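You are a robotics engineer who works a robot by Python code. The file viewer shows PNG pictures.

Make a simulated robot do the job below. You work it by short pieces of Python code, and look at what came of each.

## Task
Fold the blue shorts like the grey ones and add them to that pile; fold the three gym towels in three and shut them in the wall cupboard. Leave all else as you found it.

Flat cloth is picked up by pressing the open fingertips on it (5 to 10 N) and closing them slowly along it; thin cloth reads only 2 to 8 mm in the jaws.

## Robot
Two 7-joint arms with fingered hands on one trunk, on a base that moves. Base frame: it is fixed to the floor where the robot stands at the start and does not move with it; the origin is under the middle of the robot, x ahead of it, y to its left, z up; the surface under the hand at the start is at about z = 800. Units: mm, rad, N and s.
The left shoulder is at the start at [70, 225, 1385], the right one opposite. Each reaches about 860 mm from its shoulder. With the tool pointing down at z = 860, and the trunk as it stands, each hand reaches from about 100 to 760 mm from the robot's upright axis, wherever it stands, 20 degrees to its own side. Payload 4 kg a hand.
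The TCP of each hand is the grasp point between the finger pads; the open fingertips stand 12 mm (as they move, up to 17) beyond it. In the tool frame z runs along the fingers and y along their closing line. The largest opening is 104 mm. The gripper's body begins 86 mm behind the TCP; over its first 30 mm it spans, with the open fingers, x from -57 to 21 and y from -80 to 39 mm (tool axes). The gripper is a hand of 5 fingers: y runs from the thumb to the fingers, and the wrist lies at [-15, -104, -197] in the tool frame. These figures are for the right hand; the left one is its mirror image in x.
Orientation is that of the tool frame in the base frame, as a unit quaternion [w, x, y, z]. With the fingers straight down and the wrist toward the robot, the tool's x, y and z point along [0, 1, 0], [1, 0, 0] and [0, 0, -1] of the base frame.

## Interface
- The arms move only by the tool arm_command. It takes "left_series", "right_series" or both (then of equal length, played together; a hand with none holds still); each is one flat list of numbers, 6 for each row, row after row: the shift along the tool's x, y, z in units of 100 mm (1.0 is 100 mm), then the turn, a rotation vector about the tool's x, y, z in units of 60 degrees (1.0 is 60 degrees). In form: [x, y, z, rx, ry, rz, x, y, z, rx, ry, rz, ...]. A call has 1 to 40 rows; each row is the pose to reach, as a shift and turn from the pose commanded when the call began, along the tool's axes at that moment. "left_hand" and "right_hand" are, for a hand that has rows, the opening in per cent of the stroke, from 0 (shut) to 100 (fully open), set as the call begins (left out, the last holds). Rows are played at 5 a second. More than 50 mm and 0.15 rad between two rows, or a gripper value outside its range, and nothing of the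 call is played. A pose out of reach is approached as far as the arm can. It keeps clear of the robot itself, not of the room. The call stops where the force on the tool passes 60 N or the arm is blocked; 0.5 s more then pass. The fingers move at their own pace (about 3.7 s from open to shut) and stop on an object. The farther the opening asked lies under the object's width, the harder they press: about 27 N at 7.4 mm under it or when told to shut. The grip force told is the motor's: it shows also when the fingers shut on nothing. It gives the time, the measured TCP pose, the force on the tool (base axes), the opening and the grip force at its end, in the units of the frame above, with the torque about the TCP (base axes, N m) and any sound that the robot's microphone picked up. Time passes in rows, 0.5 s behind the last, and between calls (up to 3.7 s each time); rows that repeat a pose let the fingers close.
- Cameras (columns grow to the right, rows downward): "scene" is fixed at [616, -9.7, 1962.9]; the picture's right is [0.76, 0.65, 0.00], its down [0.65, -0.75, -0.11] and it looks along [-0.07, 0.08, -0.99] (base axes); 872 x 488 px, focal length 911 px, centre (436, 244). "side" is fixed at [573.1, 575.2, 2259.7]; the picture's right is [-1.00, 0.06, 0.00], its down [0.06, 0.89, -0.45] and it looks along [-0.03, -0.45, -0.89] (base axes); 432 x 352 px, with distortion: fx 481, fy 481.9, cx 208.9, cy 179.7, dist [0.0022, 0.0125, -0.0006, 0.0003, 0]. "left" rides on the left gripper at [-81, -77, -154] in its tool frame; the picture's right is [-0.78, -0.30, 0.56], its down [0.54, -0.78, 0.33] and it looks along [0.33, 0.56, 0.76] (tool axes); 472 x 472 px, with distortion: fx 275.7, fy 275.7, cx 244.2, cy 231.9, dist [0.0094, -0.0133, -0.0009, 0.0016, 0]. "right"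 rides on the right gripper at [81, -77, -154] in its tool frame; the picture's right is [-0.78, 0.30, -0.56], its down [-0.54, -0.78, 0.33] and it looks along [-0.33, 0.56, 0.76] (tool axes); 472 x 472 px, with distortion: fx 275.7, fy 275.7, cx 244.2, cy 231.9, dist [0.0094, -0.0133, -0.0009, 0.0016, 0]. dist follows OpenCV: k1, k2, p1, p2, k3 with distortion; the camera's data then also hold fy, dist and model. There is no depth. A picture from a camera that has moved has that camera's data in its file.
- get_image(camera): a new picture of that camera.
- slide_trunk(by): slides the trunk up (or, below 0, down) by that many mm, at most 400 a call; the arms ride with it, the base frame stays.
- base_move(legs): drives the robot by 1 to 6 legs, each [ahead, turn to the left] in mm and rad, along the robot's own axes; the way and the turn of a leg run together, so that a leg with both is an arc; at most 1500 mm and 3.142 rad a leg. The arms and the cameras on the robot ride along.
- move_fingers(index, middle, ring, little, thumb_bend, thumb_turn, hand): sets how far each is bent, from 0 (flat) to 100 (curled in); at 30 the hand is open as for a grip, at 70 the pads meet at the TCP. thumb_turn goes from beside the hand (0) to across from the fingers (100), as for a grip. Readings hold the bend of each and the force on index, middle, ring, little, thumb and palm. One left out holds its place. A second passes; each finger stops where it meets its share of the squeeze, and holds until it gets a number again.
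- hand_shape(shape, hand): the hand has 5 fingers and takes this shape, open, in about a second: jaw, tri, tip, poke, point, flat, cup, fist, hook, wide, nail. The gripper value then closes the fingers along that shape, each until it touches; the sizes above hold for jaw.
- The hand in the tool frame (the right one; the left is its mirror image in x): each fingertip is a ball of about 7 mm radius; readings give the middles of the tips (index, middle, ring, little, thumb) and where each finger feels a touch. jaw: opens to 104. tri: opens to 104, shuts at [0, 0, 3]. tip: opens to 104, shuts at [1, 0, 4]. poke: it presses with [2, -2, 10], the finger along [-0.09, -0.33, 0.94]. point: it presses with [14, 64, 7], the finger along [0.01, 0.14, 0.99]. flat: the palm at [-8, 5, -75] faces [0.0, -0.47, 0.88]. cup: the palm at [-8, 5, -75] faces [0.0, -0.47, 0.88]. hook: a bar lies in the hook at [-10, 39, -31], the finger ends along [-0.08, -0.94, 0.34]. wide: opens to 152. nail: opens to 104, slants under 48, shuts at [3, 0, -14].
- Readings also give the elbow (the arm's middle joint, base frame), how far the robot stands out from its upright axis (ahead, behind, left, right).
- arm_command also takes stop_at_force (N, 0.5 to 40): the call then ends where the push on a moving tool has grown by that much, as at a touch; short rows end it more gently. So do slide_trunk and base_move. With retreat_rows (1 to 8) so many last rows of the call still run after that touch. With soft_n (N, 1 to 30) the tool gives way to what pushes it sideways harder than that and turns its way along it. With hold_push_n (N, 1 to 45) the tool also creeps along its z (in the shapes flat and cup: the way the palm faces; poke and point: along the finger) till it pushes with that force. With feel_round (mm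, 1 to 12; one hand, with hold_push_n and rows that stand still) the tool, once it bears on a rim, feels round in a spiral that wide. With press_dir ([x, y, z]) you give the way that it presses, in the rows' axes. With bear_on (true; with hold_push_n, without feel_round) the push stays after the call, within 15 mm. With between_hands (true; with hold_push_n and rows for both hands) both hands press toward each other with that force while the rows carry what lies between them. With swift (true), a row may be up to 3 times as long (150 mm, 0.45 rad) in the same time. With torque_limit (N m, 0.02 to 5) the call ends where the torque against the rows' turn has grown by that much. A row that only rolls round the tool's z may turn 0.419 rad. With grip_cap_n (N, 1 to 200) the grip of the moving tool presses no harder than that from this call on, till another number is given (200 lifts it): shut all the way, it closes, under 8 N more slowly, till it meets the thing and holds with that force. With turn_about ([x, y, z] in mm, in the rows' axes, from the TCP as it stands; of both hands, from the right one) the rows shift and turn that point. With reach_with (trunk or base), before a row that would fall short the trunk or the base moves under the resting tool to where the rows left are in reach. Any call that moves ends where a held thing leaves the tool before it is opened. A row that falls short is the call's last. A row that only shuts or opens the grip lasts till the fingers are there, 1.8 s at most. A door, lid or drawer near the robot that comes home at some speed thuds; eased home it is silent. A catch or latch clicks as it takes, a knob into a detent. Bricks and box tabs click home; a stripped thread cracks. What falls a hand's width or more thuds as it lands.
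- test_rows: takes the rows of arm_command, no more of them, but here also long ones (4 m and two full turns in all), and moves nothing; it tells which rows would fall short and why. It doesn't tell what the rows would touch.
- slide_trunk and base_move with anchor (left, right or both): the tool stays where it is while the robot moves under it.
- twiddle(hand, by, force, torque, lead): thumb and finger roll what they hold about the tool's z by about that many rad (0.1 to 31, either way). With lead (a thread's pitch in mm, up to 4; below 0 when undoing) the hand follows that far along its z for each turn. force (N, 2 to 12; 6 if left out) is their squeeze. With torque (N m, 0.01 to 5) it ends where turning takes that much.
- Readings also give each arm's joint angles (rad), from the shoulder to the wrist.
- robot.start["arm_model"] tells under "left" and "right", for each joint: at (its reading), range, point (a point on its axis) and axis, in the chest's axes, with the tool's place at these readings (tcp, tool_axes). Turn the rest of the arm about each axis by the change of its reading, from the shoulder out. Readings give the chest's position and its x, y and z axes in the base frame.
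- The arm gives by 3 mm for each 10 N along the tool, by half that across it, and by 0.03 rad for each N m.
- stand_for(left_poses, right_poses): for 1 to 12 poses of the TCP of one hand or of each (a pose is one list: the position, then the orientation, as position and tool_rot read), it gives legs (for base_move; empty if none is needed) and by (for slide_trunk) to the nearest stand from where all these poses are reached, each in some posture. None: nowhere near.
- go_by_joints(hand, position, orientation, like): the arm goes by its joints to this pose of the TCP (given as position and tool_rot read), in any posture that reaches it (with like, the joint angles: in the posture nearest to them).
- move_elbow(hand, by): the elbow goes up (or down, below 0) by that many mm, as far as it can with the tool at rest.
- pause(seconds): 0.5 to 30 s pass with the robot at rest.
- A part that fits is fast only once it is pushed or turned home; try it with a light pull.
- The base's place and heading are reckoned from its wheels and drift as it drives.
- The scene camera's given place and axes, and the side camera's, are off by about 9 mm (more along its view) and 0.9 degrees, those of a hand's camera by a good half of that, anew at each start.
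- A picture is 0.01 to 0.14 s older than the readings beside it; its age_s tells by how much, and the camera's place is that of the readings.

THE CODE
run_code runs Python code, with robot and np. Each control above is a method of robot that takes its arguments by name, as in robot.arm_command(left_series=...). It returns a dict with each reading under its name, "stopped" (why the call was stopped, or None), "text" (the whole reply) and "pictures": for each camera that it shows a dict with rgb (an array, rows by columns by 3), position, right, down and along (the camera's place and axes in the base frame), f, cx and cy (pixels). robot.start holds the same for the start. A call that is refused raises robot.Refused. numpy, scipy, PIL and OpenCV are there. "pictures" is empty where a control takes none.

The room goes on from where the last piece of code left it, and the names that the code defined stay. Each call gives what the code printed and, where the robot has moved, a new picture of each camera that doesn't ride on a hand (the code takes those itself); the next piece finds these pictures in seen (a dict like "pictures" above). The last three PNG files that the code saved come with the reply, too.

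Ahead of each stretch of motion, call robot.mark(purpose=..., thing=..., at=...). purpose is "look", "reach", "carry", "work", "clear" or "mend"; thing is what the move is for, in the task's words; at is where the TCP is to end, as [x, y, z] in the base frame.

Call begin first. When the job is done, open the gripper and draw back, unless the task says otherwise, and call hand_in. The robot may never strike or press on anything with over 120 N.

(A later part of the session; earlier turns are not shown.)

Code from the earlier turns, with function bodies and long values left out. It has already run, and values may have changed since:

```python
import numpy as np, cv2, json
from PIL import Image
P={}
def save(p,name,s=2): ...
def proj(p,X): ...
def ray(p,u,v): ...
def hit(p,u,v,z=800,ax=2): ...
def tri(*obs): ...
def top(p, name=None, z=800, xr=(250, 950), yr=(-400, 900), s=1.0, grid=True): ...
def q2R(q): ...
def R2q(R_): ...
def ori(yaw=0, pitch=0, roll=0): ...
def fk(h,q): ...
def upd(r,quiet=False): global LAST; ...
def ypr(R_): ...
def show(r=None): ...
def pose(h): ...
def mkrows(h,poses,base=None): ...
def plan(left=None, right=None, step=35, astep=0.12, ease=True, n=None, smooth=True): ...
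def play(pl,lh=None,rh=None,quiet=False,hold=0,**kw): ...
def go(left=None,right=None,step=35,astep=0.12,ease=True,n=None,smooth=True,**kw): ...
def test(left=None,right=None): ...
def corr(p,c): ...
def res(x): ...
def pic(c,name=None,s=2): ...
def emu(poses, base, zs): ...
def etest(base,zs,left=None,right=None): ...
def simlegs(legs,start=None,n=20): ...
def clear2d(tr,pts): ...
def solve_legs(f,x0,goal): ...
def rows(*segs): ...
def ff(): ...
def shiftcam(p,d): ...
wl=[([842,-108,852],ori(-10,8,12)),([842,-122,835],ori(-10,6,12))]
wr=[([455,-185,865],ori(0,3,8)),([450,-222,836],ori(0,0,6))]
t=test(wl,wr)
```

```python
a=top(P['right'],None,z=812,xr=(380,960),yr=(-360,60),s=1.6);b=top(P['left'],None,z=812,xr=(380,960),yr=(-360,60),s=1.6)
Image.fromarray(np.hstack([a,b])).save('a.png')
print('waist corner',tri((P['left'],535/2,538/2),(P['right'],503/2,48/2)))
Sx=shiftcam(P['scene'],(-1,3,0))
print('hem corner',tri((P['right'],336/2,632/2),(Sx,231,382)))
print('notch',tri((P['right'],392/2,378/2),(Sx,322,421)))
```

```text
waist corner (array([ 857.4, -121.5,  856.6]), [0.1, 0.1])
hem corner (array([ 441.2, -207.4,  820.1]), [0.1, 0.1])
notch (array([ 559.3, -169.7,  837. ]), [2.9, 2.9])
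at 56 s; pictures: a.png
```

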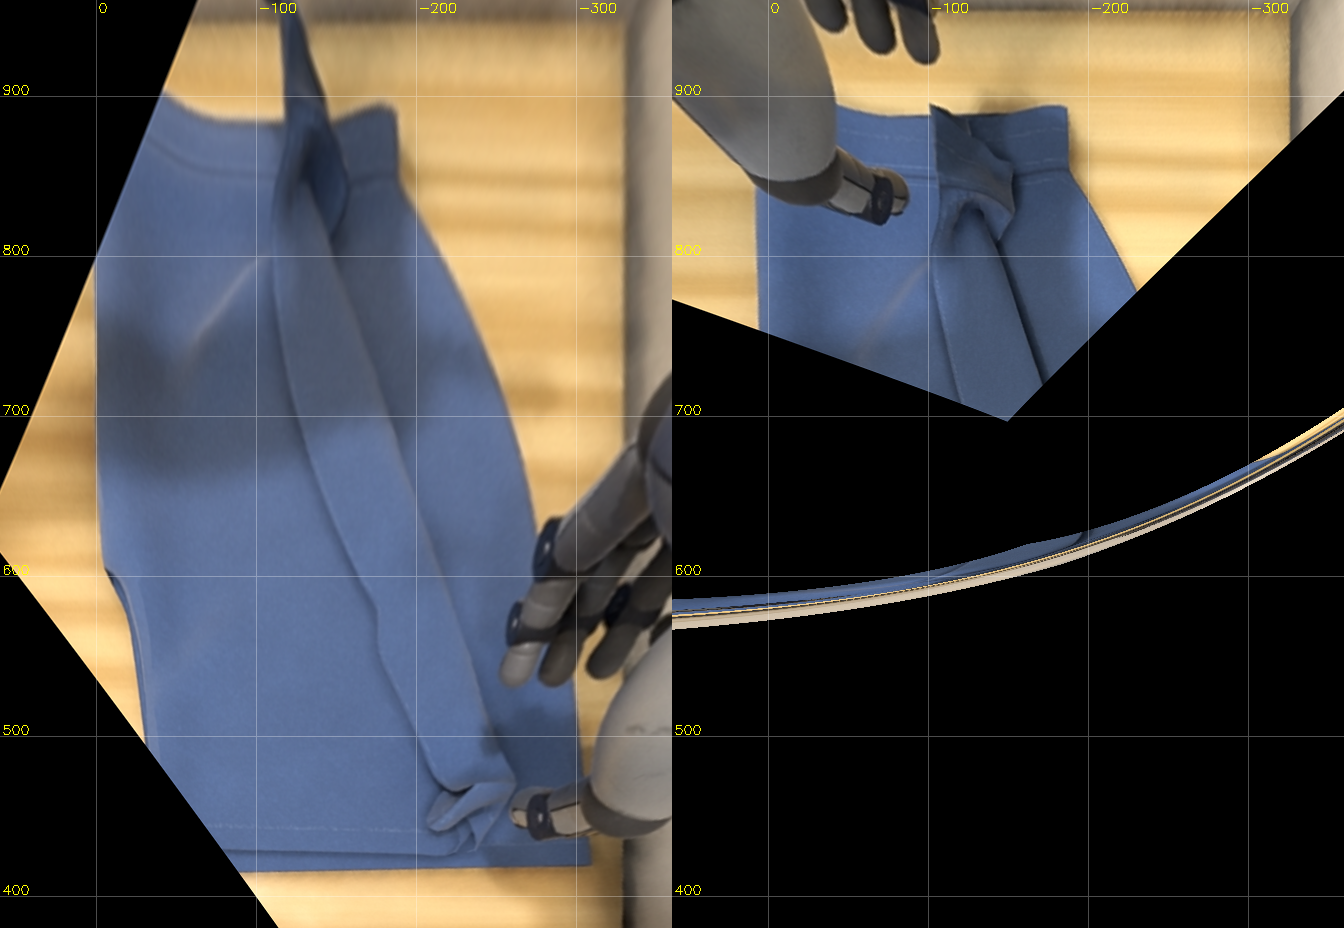

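```python
wl=[([800,-70,870],ori(0,0,-10)),([792,-62,830],ori(0,0,-18)),([792,-85,821],ori(0,0,-20)),([795,-150,820],ori(0,0,-20)),([797,-220,820],ori(0,0,-24)),([795,-232,850],ori(0,0,-24)),([770,-190,900],ori(0,0,-15))]
wr=[([485,-160,872],ori(0,0,-10)),([492,-135,830],ori(0,0,-18)),([492,-158,821],ori(0,0,-20)),([494,-215,820],ori(0,0,-22)),([495,-278,820],ori(0,0,-25)),([495,-278,850],ori(0,0,-25)),([480,-230,905],ori(0,0,-12))]
t=test(wl,wr)
robot.mark(purpose='mend',thing='blue shorts',at=[797,-220,820])
if 'every row' in t['text']:
    r=go(left=wl,right=wr,step=16,lh=75,rh=70)
pic('left','a.png');pic('right','b.png');top(pic('scene'),'c.png',z=803,xr=(300,1000),yr=(-400,500))
```

```text
every row is in reach
t 62.0 stopped: None base [90.6, 195.5, -0.861] chest z 1251.0
  left [770.3, -191.0, 900.2] ypr [  0.   -0.2 -15. ] F [1.8, -0.4, 0.5] open 76.8 grip 0.0 elb [591.0, 174.0, 1127.0]
  right [480.1, -230.6, 904.6] ypr [  0.2  -0.2 -12.5] F [-0.8, -0.8, 0.0] open 71.6 grip 0.0 elb [73.0, -270.0, 1086.0]
  extra {"left joints allow a turn about the tool's z of": [0.873, -0.873], "right joints allow a turn about the tool's z of": [1.92, -1.92], 'stops so far': 1}
at 62 s; pictures: scene, side, a.png, b.png, c.png
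```

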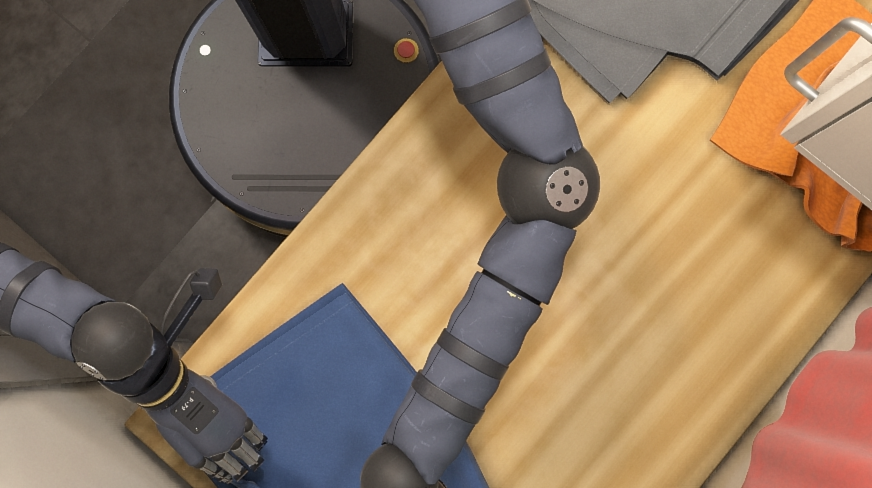

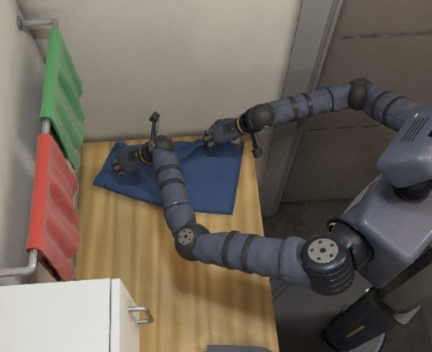

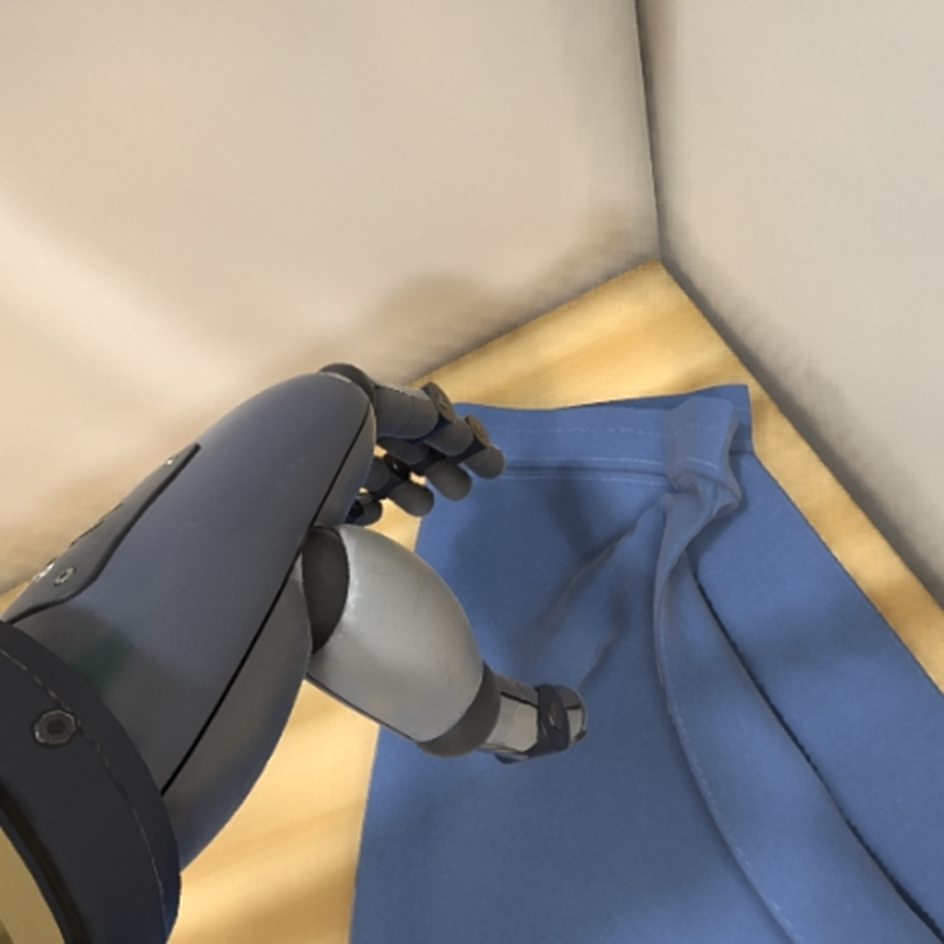

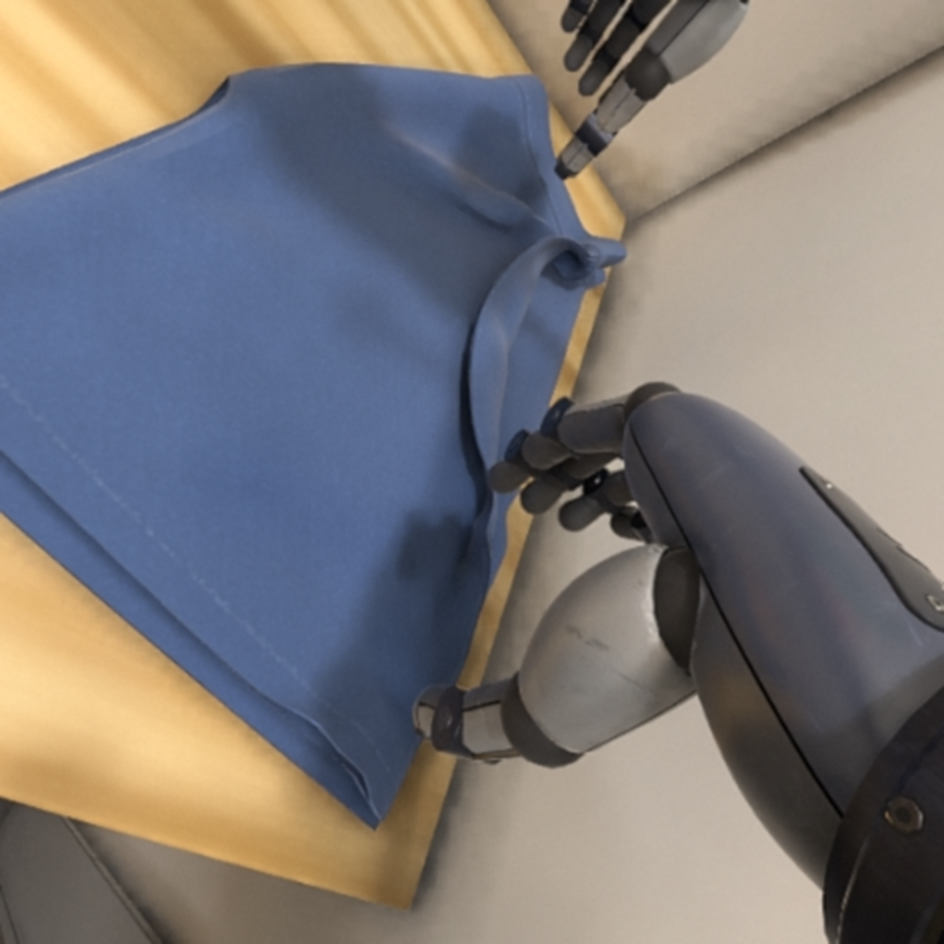

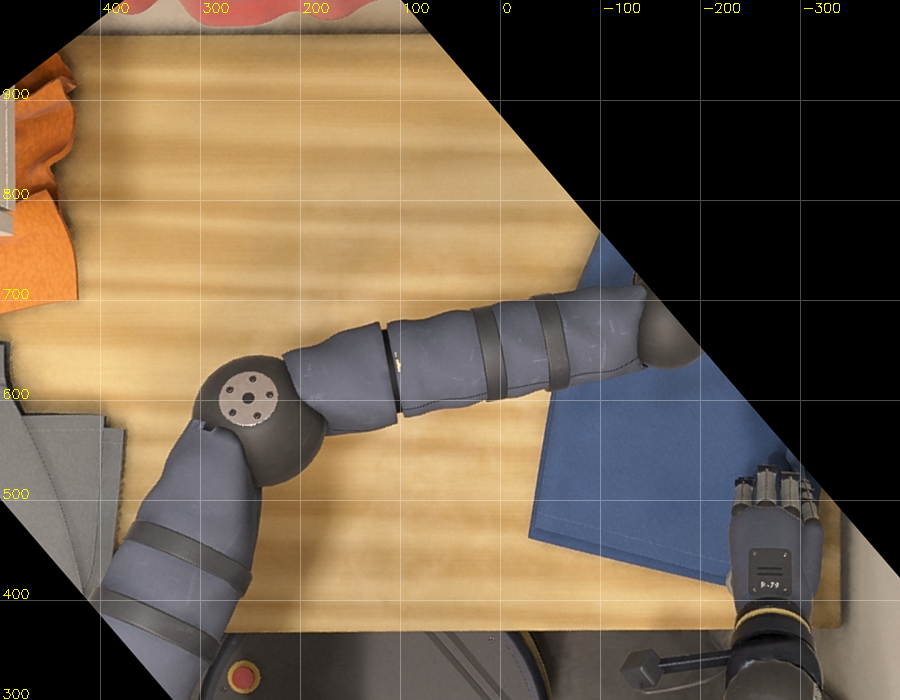

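```python
a=top(P['right'],None,z=810,xr=(380,980),yr=(-360,60),s=1.6);b=top(P['left'],None,z=810,xr=(380,980),yr=(-360,60),s=1.6)
Image.fromarray(np.hstack([a,b])).save('a.png')
save(P['left']['rgb'][170:330,270:430],'b.png',6);save(P['right']['rgb'][80:260,190:340],'c.png',6)
```

```text
at 62 s; pictures: a.png, b.png, c.png
```

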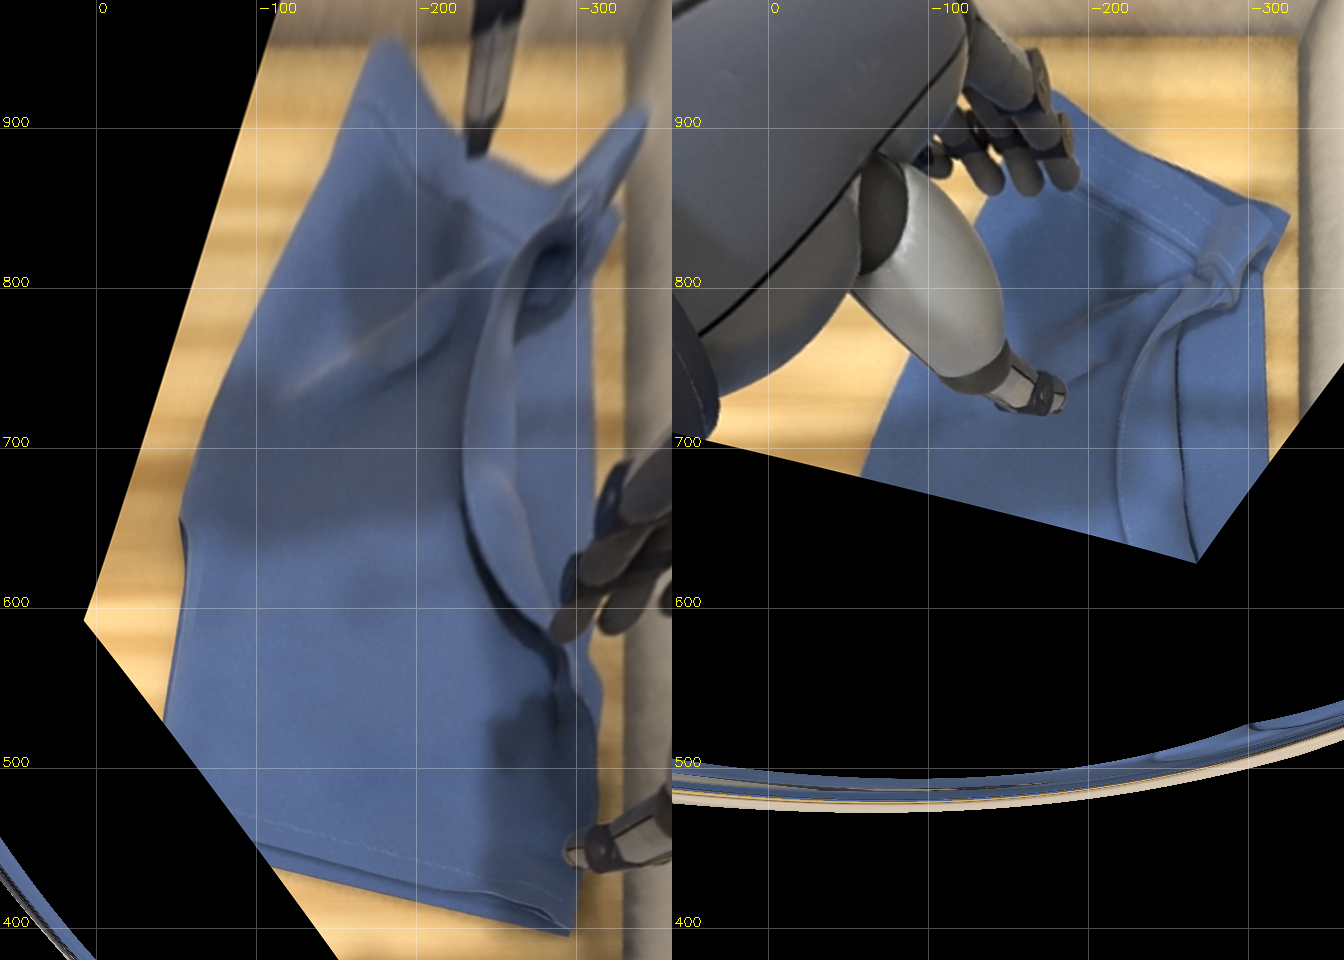

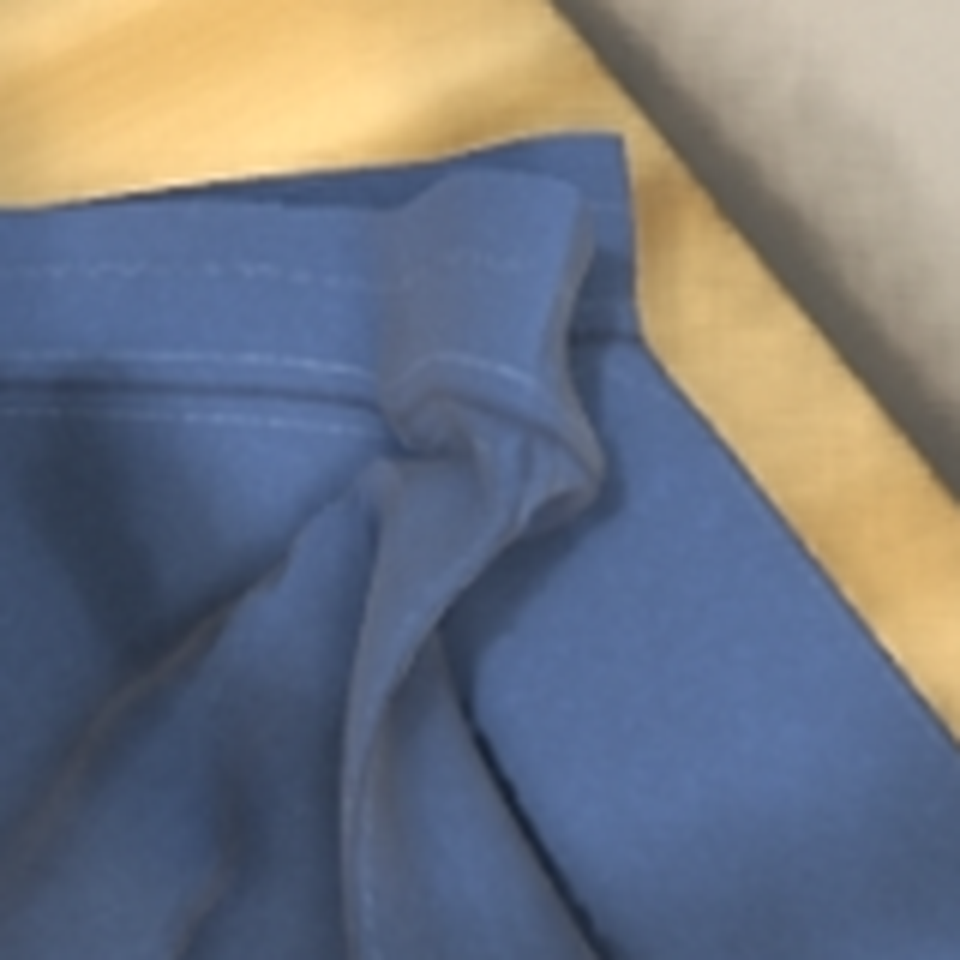

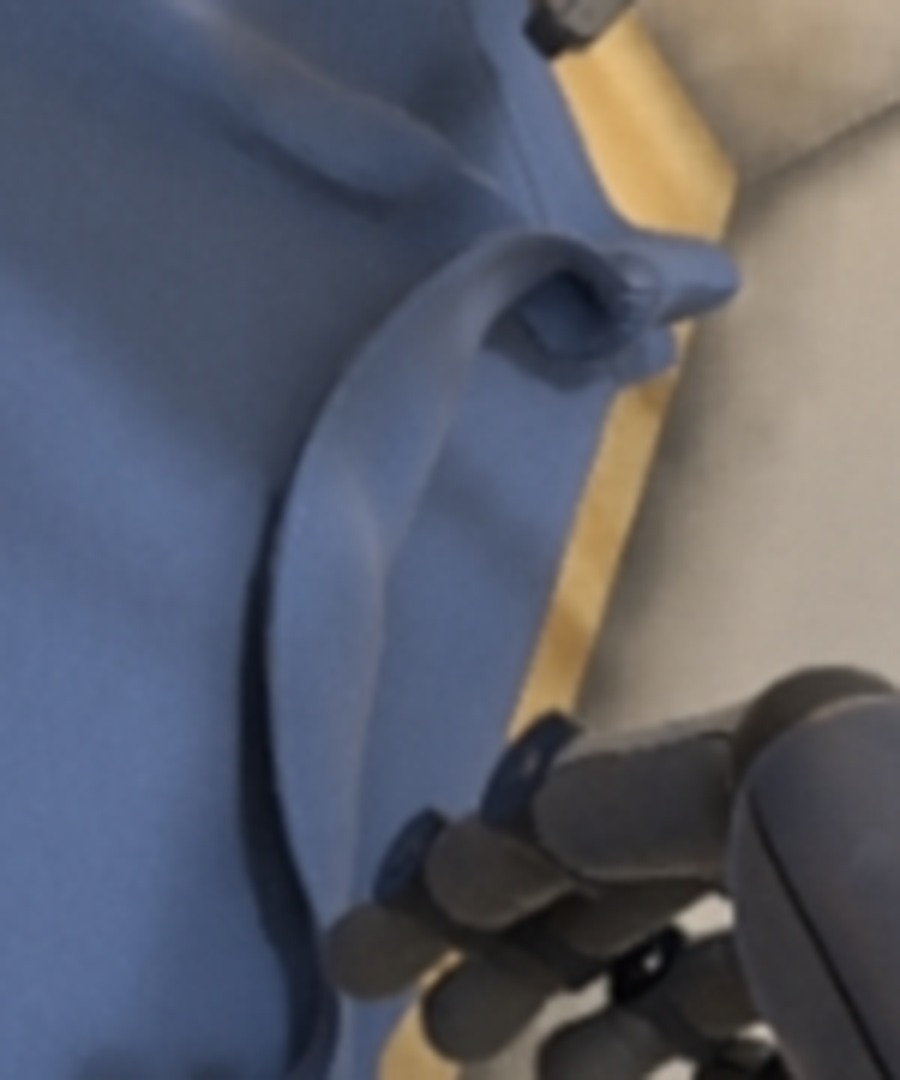

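```python
robot.mark(purpose='mend',thing='blue shorts',at=[715,45,817])
wl=[([750,-140,860],ori(-22)),([748,-133,826],ori(-22))];wr=[([520,-110,865],ori(-15)),([530,-88,826],ori(-15))]
wl2=[([715,45,826],ori(-8))];wr2=[([483,52,826],ori(-8))]
t=test(wl+wl2,wr+wr2)
if 'every row' in t['text']:
    go(left=wl,right=wr,step=30,quiet=True)
    pl=plan(left=wl2,right=wr2,step=18)
    pre={h:[(pose(h)[0]+[0,0,-5],pose(h)[1])]*5+[(p+[0,0,-5],R_) for p,R_ in v] for h,v in pl.items()}
    play(pre,hold_push_n=4)
    go(left=[([745,20,880],ori(-10))],right=[([490,30,870],ori(-8))],step=30)
a=top(pic('right','b.png'),None,z=810,xr=(360,980),yr=(-340,180),s=1.3);b=top(pic('left','c.png'),None,z=810,xr=(360,980),yr=(-340,180),s=1.3)
Image.fromarray(np.hstack([a,b])).save('a.png')
```

```text
every row is in reach
t 67.9 stopped: None base [90.6, 195.5, -0.861] chest z 1250.9
  left [713.9, 43.2, 815.6] ypr [-7.9  0.4 -0.1] F [1.1, -3.7, 3.4] open 61.9 grip 0.4 elb [603.0, 362.0, 1124.0]
  right [482.4, 51.4, 816.4] ypr [-8.2  0.2  0.1] F [-0.5, -1.6, 5.4] open 61.0 grip 2.8 elb [123.0, -127.0, 988.0]
  extra {"left joints allow a turn about the tool's z of": [1.047, -2.094], "right joints allow a turn about the tool's z of": [0.349, -1.745], 'stops so far': 1}
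t 69.1 stopped: None base [90.6, 195.5, -0.861] chest z 1251.1
  left [746.3, 21.8, 878.7] ypr [-10.1  -0.1   0.2] F [-1.2, -0.3, 0.8] open 77.0 grip 0.1 elb [613.0, 355.0, 1146.0]
  right [489.9, 29.8, 867.8] ypr [-7.9  0.  -0.2] F [-0.4, 1.0, 0.2] open 74.7 grip 0.2 elb [154.0, -177.0, 1041.0]
  extra {"left joints allow a turn about the tool's z of": [3.142, -2.269], "right joints allow a turn about the tool's z of": [0.524, -1.92], 'stops so far': 1}
at 69 s; pictures: scene, side, b.png, c.png, a.png
```

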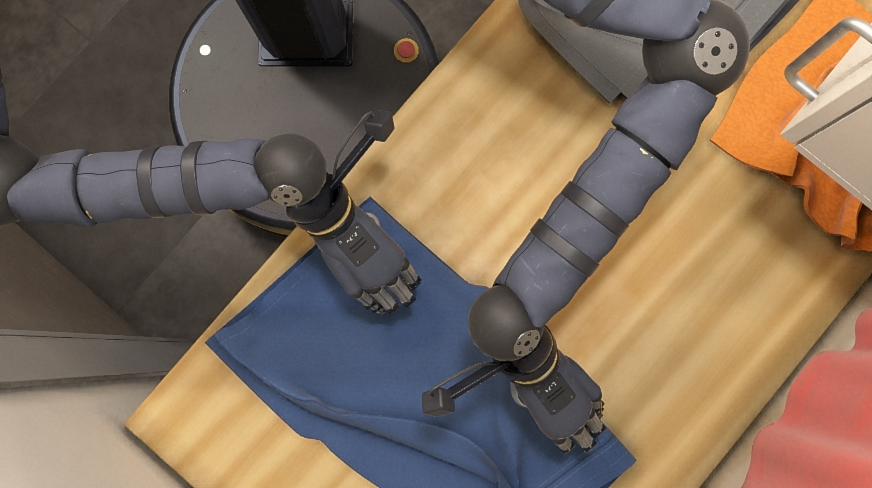

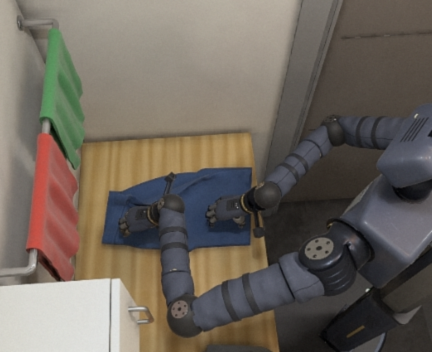

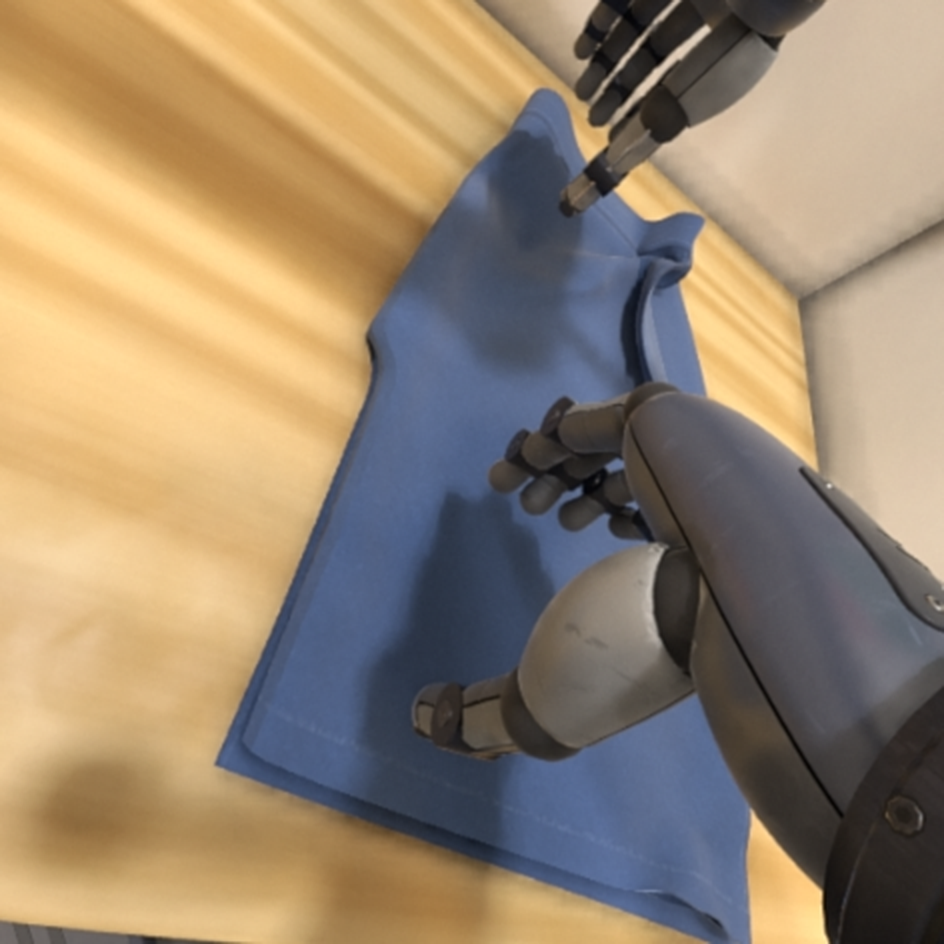

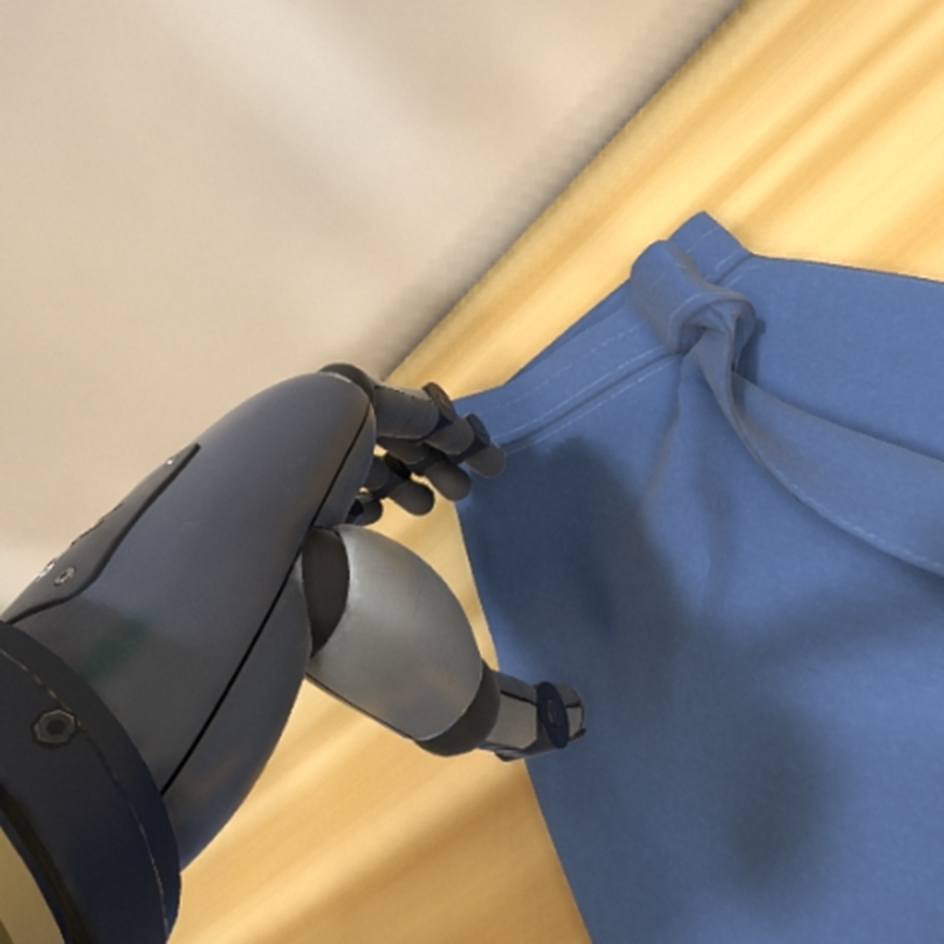

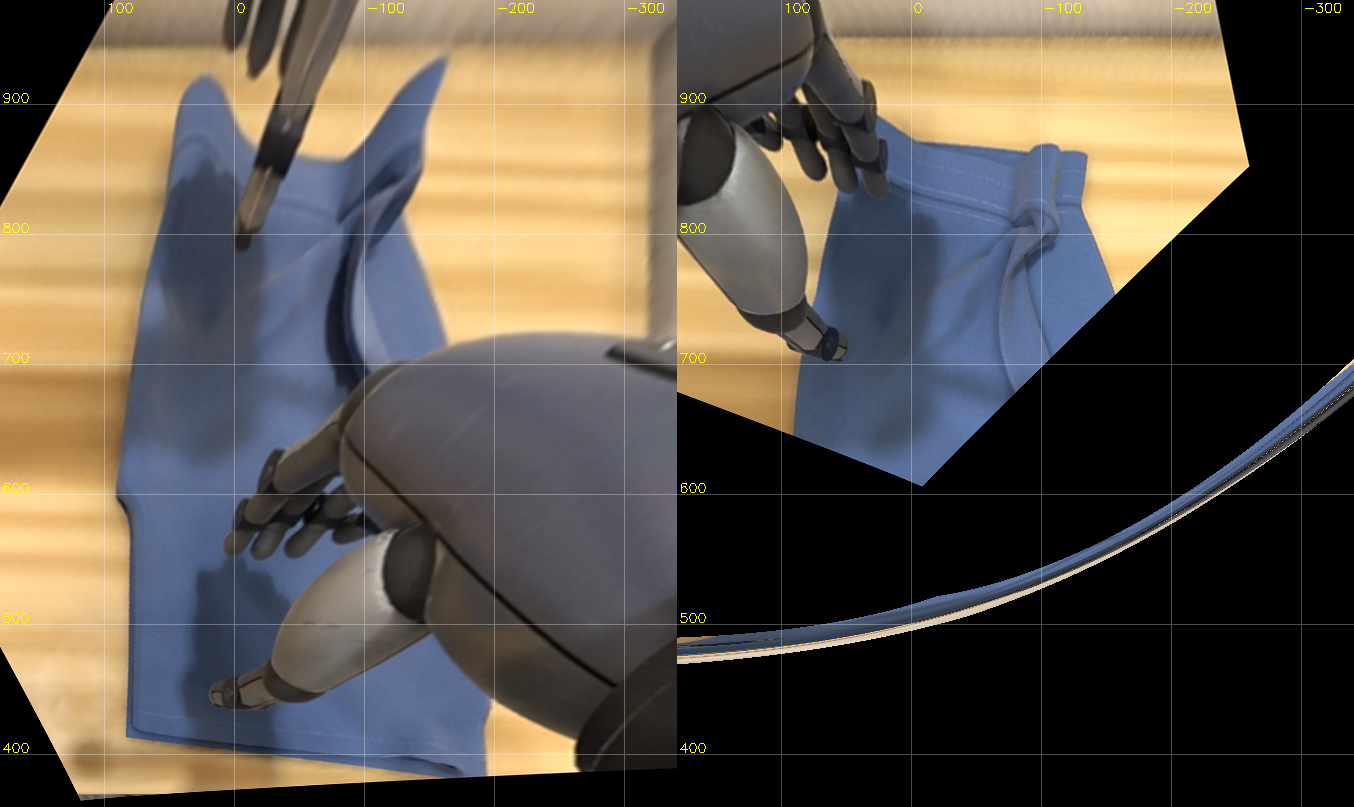

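```python
save(P['left']['rgb'][90:260,290:440],'a.png',6);save(P['right']['rgb'][90:210,290:380],'b.png',8)
s=pic('scene');save(s['rgb'][330:488,190:640],'c.png',3)
print(tri((P['left'],660/2,241/2),(P['right'],697/2,213/2)))
print(tri((P['left'],690/2,345/2),(P['right'],640/2,255/2)))
print(tri((P['left'],752/2,308/2),(P['right'],690/2,265/2)))
```

```text
(array([826.4, -97.3, 854.5]), [2.3, 2.3])
(array([806.3, -82.5, 812. ]), [1.2, 1.2])
(array([777.2, -99.5, 846.5]), [1.3, 1.3])
at 69 s; pictures: a.png, b.png, c.png
```

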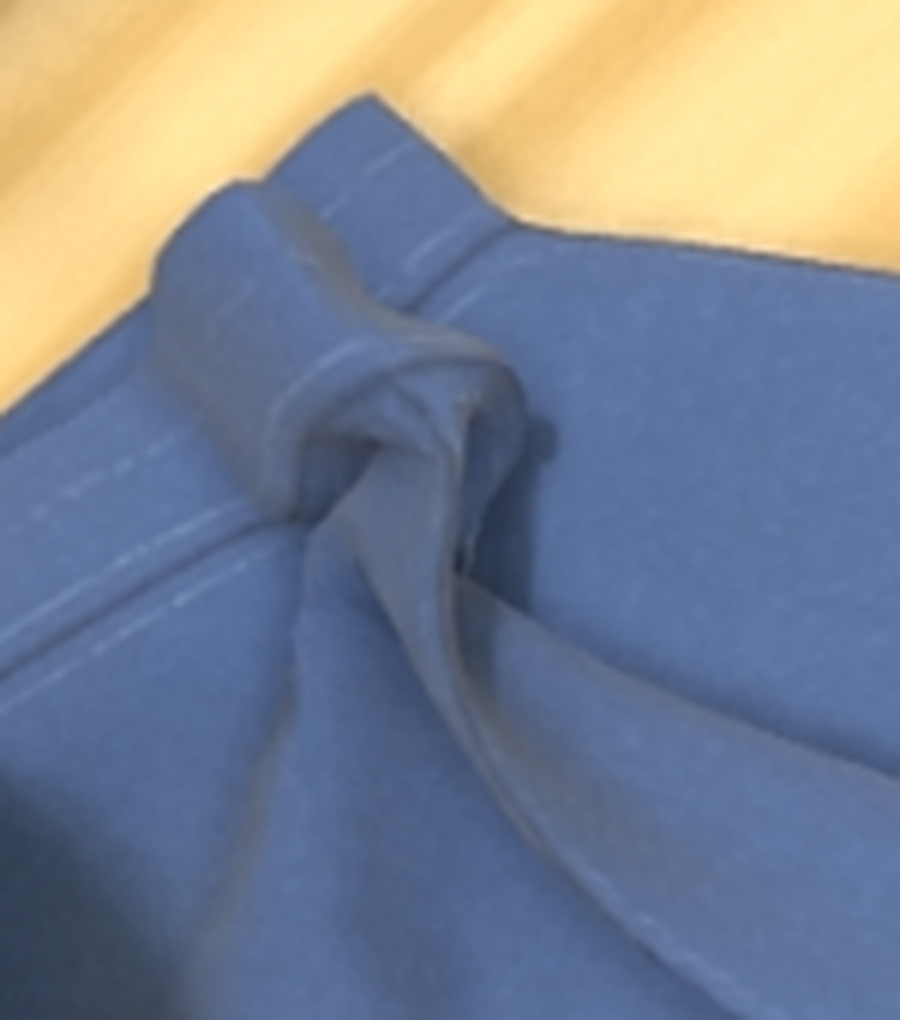

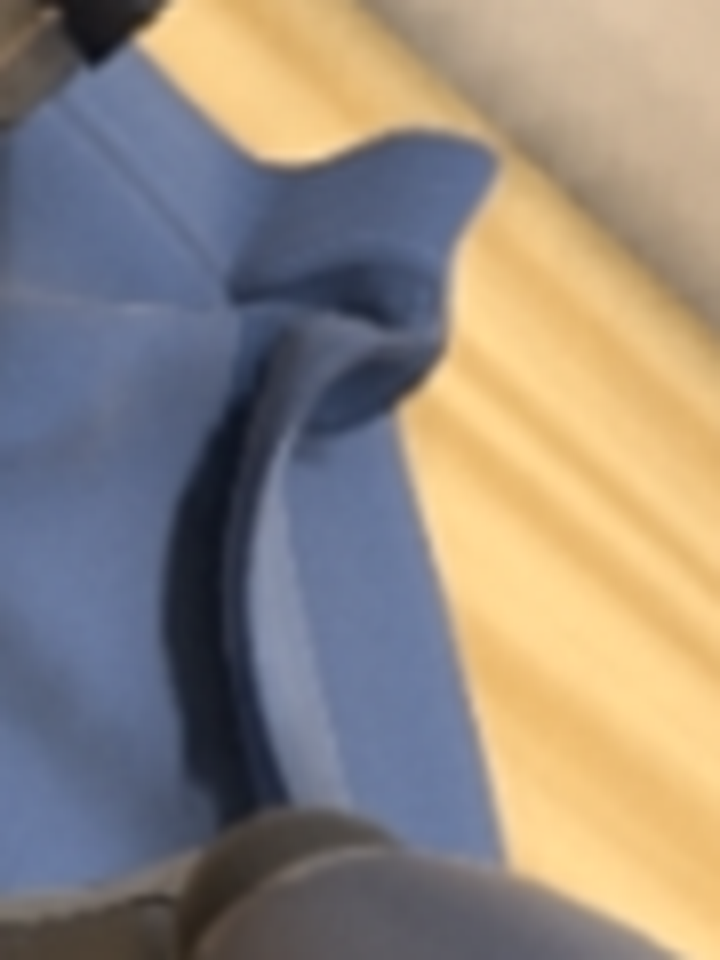

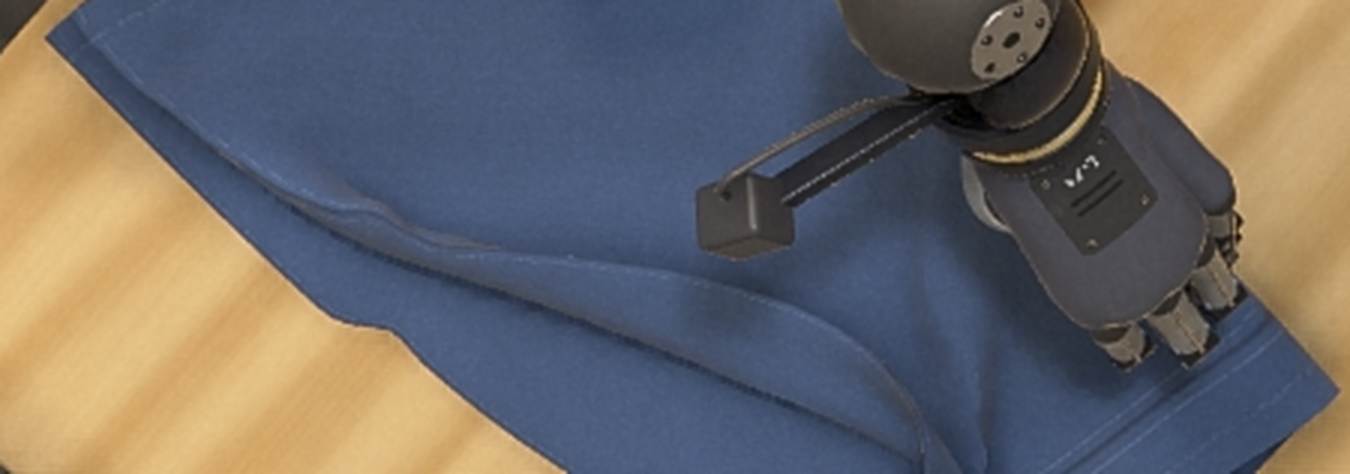

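```python
robot.mark(purpose='mend',thing='blue shorts',at=[765,-190,822])
wl=[([765,-5,850],ori(-8,0,-8)),([766,-25,826],ori(-8,0,-10))];wr=[([550,-20,850],ori(-8)),([560,-30,816],ori(-8))]
wl2=[([766,-50,823],ori(-8,0,-10)),([768,-130,822],ori(-8,0,-12)),([770,-195,822],ori(-8,0,-15)),([770,-205,850],ori(-8,0,-15)),([765,-120,900],ori(-8,0,-8))]
t=test(wl+wl2,wr+[wr[-1]]*5)
if 'every row' in t['text']:
    go(left=wl,right=wr,step=20)
    go(left=wl2,step=16)
a=top(pic('right','b.png'),None,z=810,xr=(360,980),yr=(-340,180),s=1.3);b=top(pic('left','c.png'),None,z=810,xr=(360,980),yr=(-340,180),s=1.3)
Image.fromarray(np.hstack([a,b])).save('a.png')
```

```text
every row is in reach
t 71.6 stopped: None base [90.6, 195.5, -0.861] chest z 1250.4
  left [765.2, -25.4, 825.4] ypr [-7.9 -0.1 -9.7] F [1.8, -1.2, 2.3] open 77.3 grip 0.0 elb [605.0, 325.0, 1113.0]
  right [560.3, -29.2, 816.8] ypr [-7.9  0.1 -0.2] F [-0.9, 1.3, 3.0] open 70.7 grip 0.0 elb [180.0, -168.0, 1059.0]
  extra {"left joints allow a turn about the tool's z of": [0.873, -1.745], "right joints allow a turn about the tool's z of": [0.524, -1.222], 'stops so far': 1}
t 76.4 stopped: None base [90.6, 195.5, -0.861] chest z 1251.6
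  left [764.8, -120.0, 901.4] ypr [-7.9  0.2 -8.5] F [0.0, 0.0, 1.2] open 77.3 grip 0.2 elb [610.0, 241.0, 1129.0]
  right [560.2, -29.6, 816.6] ypr [-7.9  0.1 -0.2] F [-1.1, 0.4, 2.8] open 70.9 grip 0.0 elb [180.0, -167.0, 1060.0]
  extra {"left joints allow a turn about the tool's z of": [1.047, -1.222], 'stops so far': 1}
at 76 s; pictures: scene, side, b.png, c.png, a.png
```

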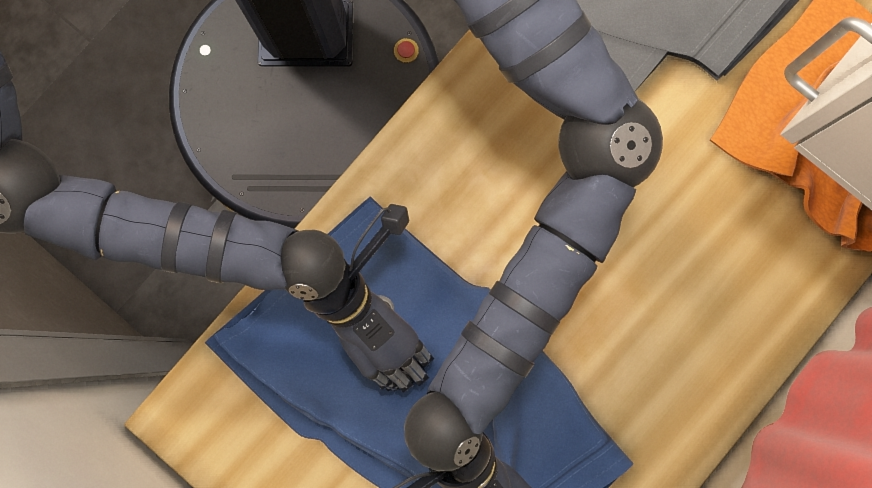

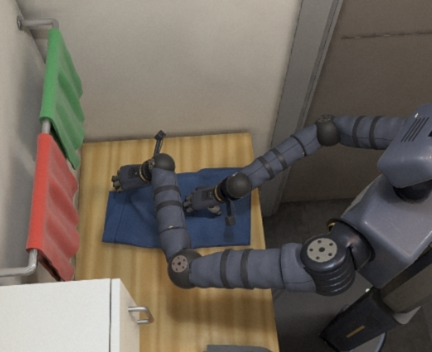

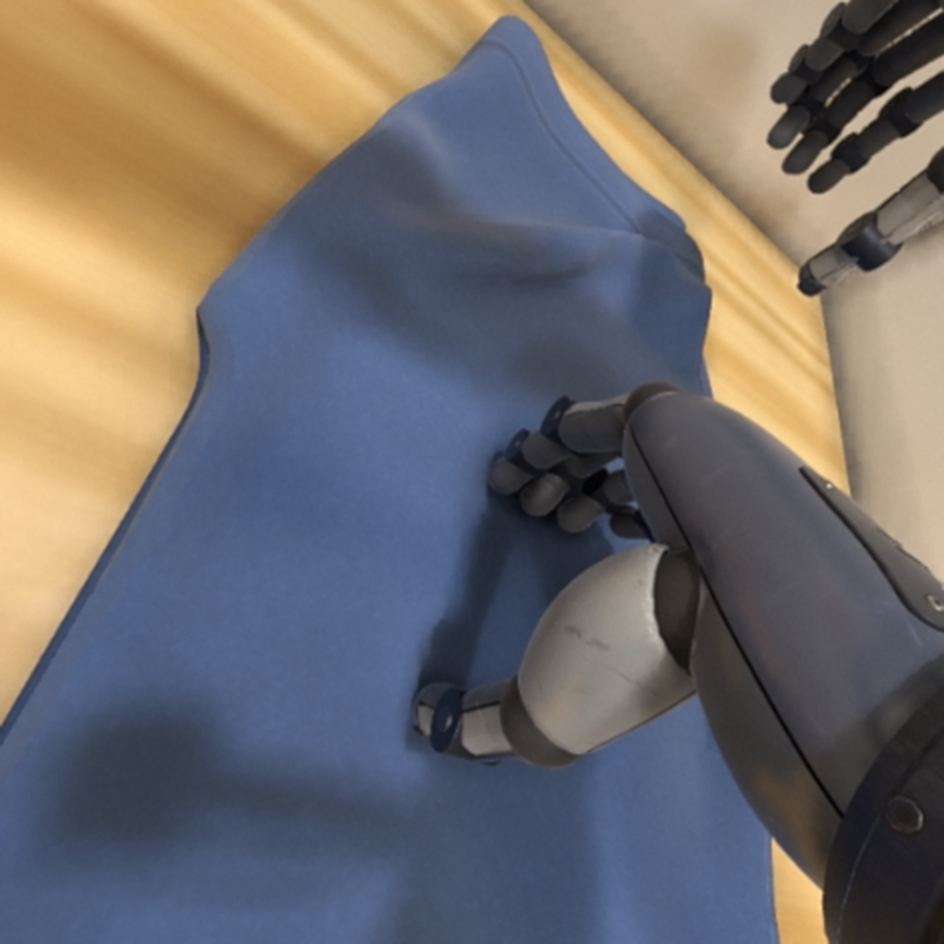

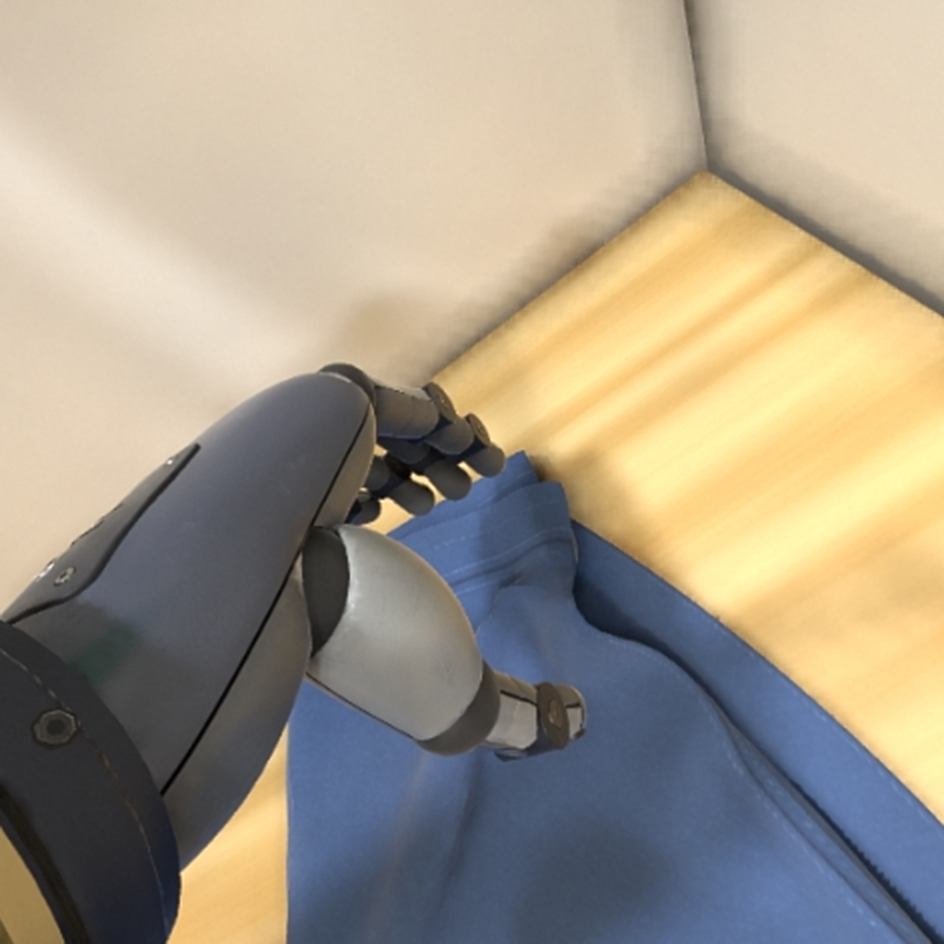

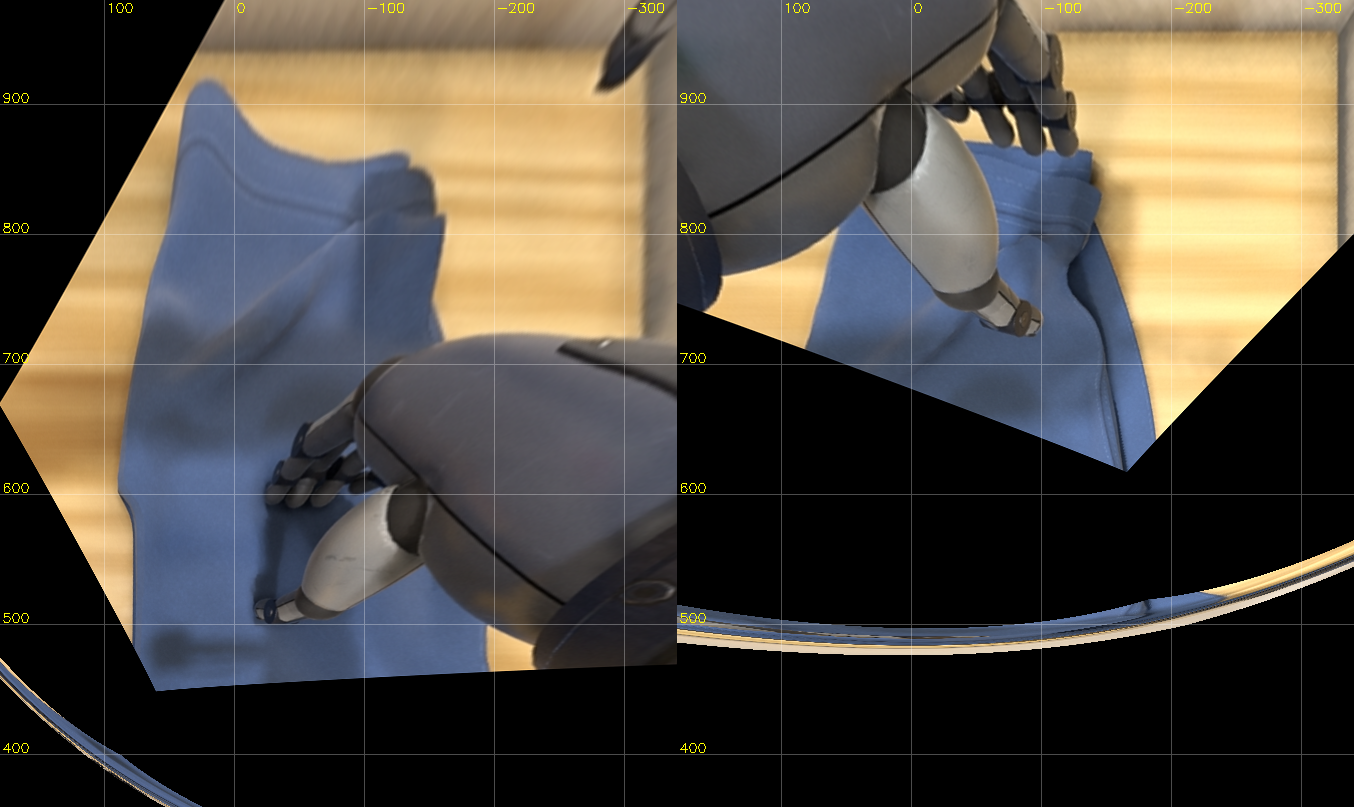

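```python
s=pic('scene');save(s['rgb'][280:488,190:480],'a.png',4.5);save(P['left']['rgb'][210:472,200:472],'b.png',4)
```

```text
at 76 s; pictures: a.png, b.png
```

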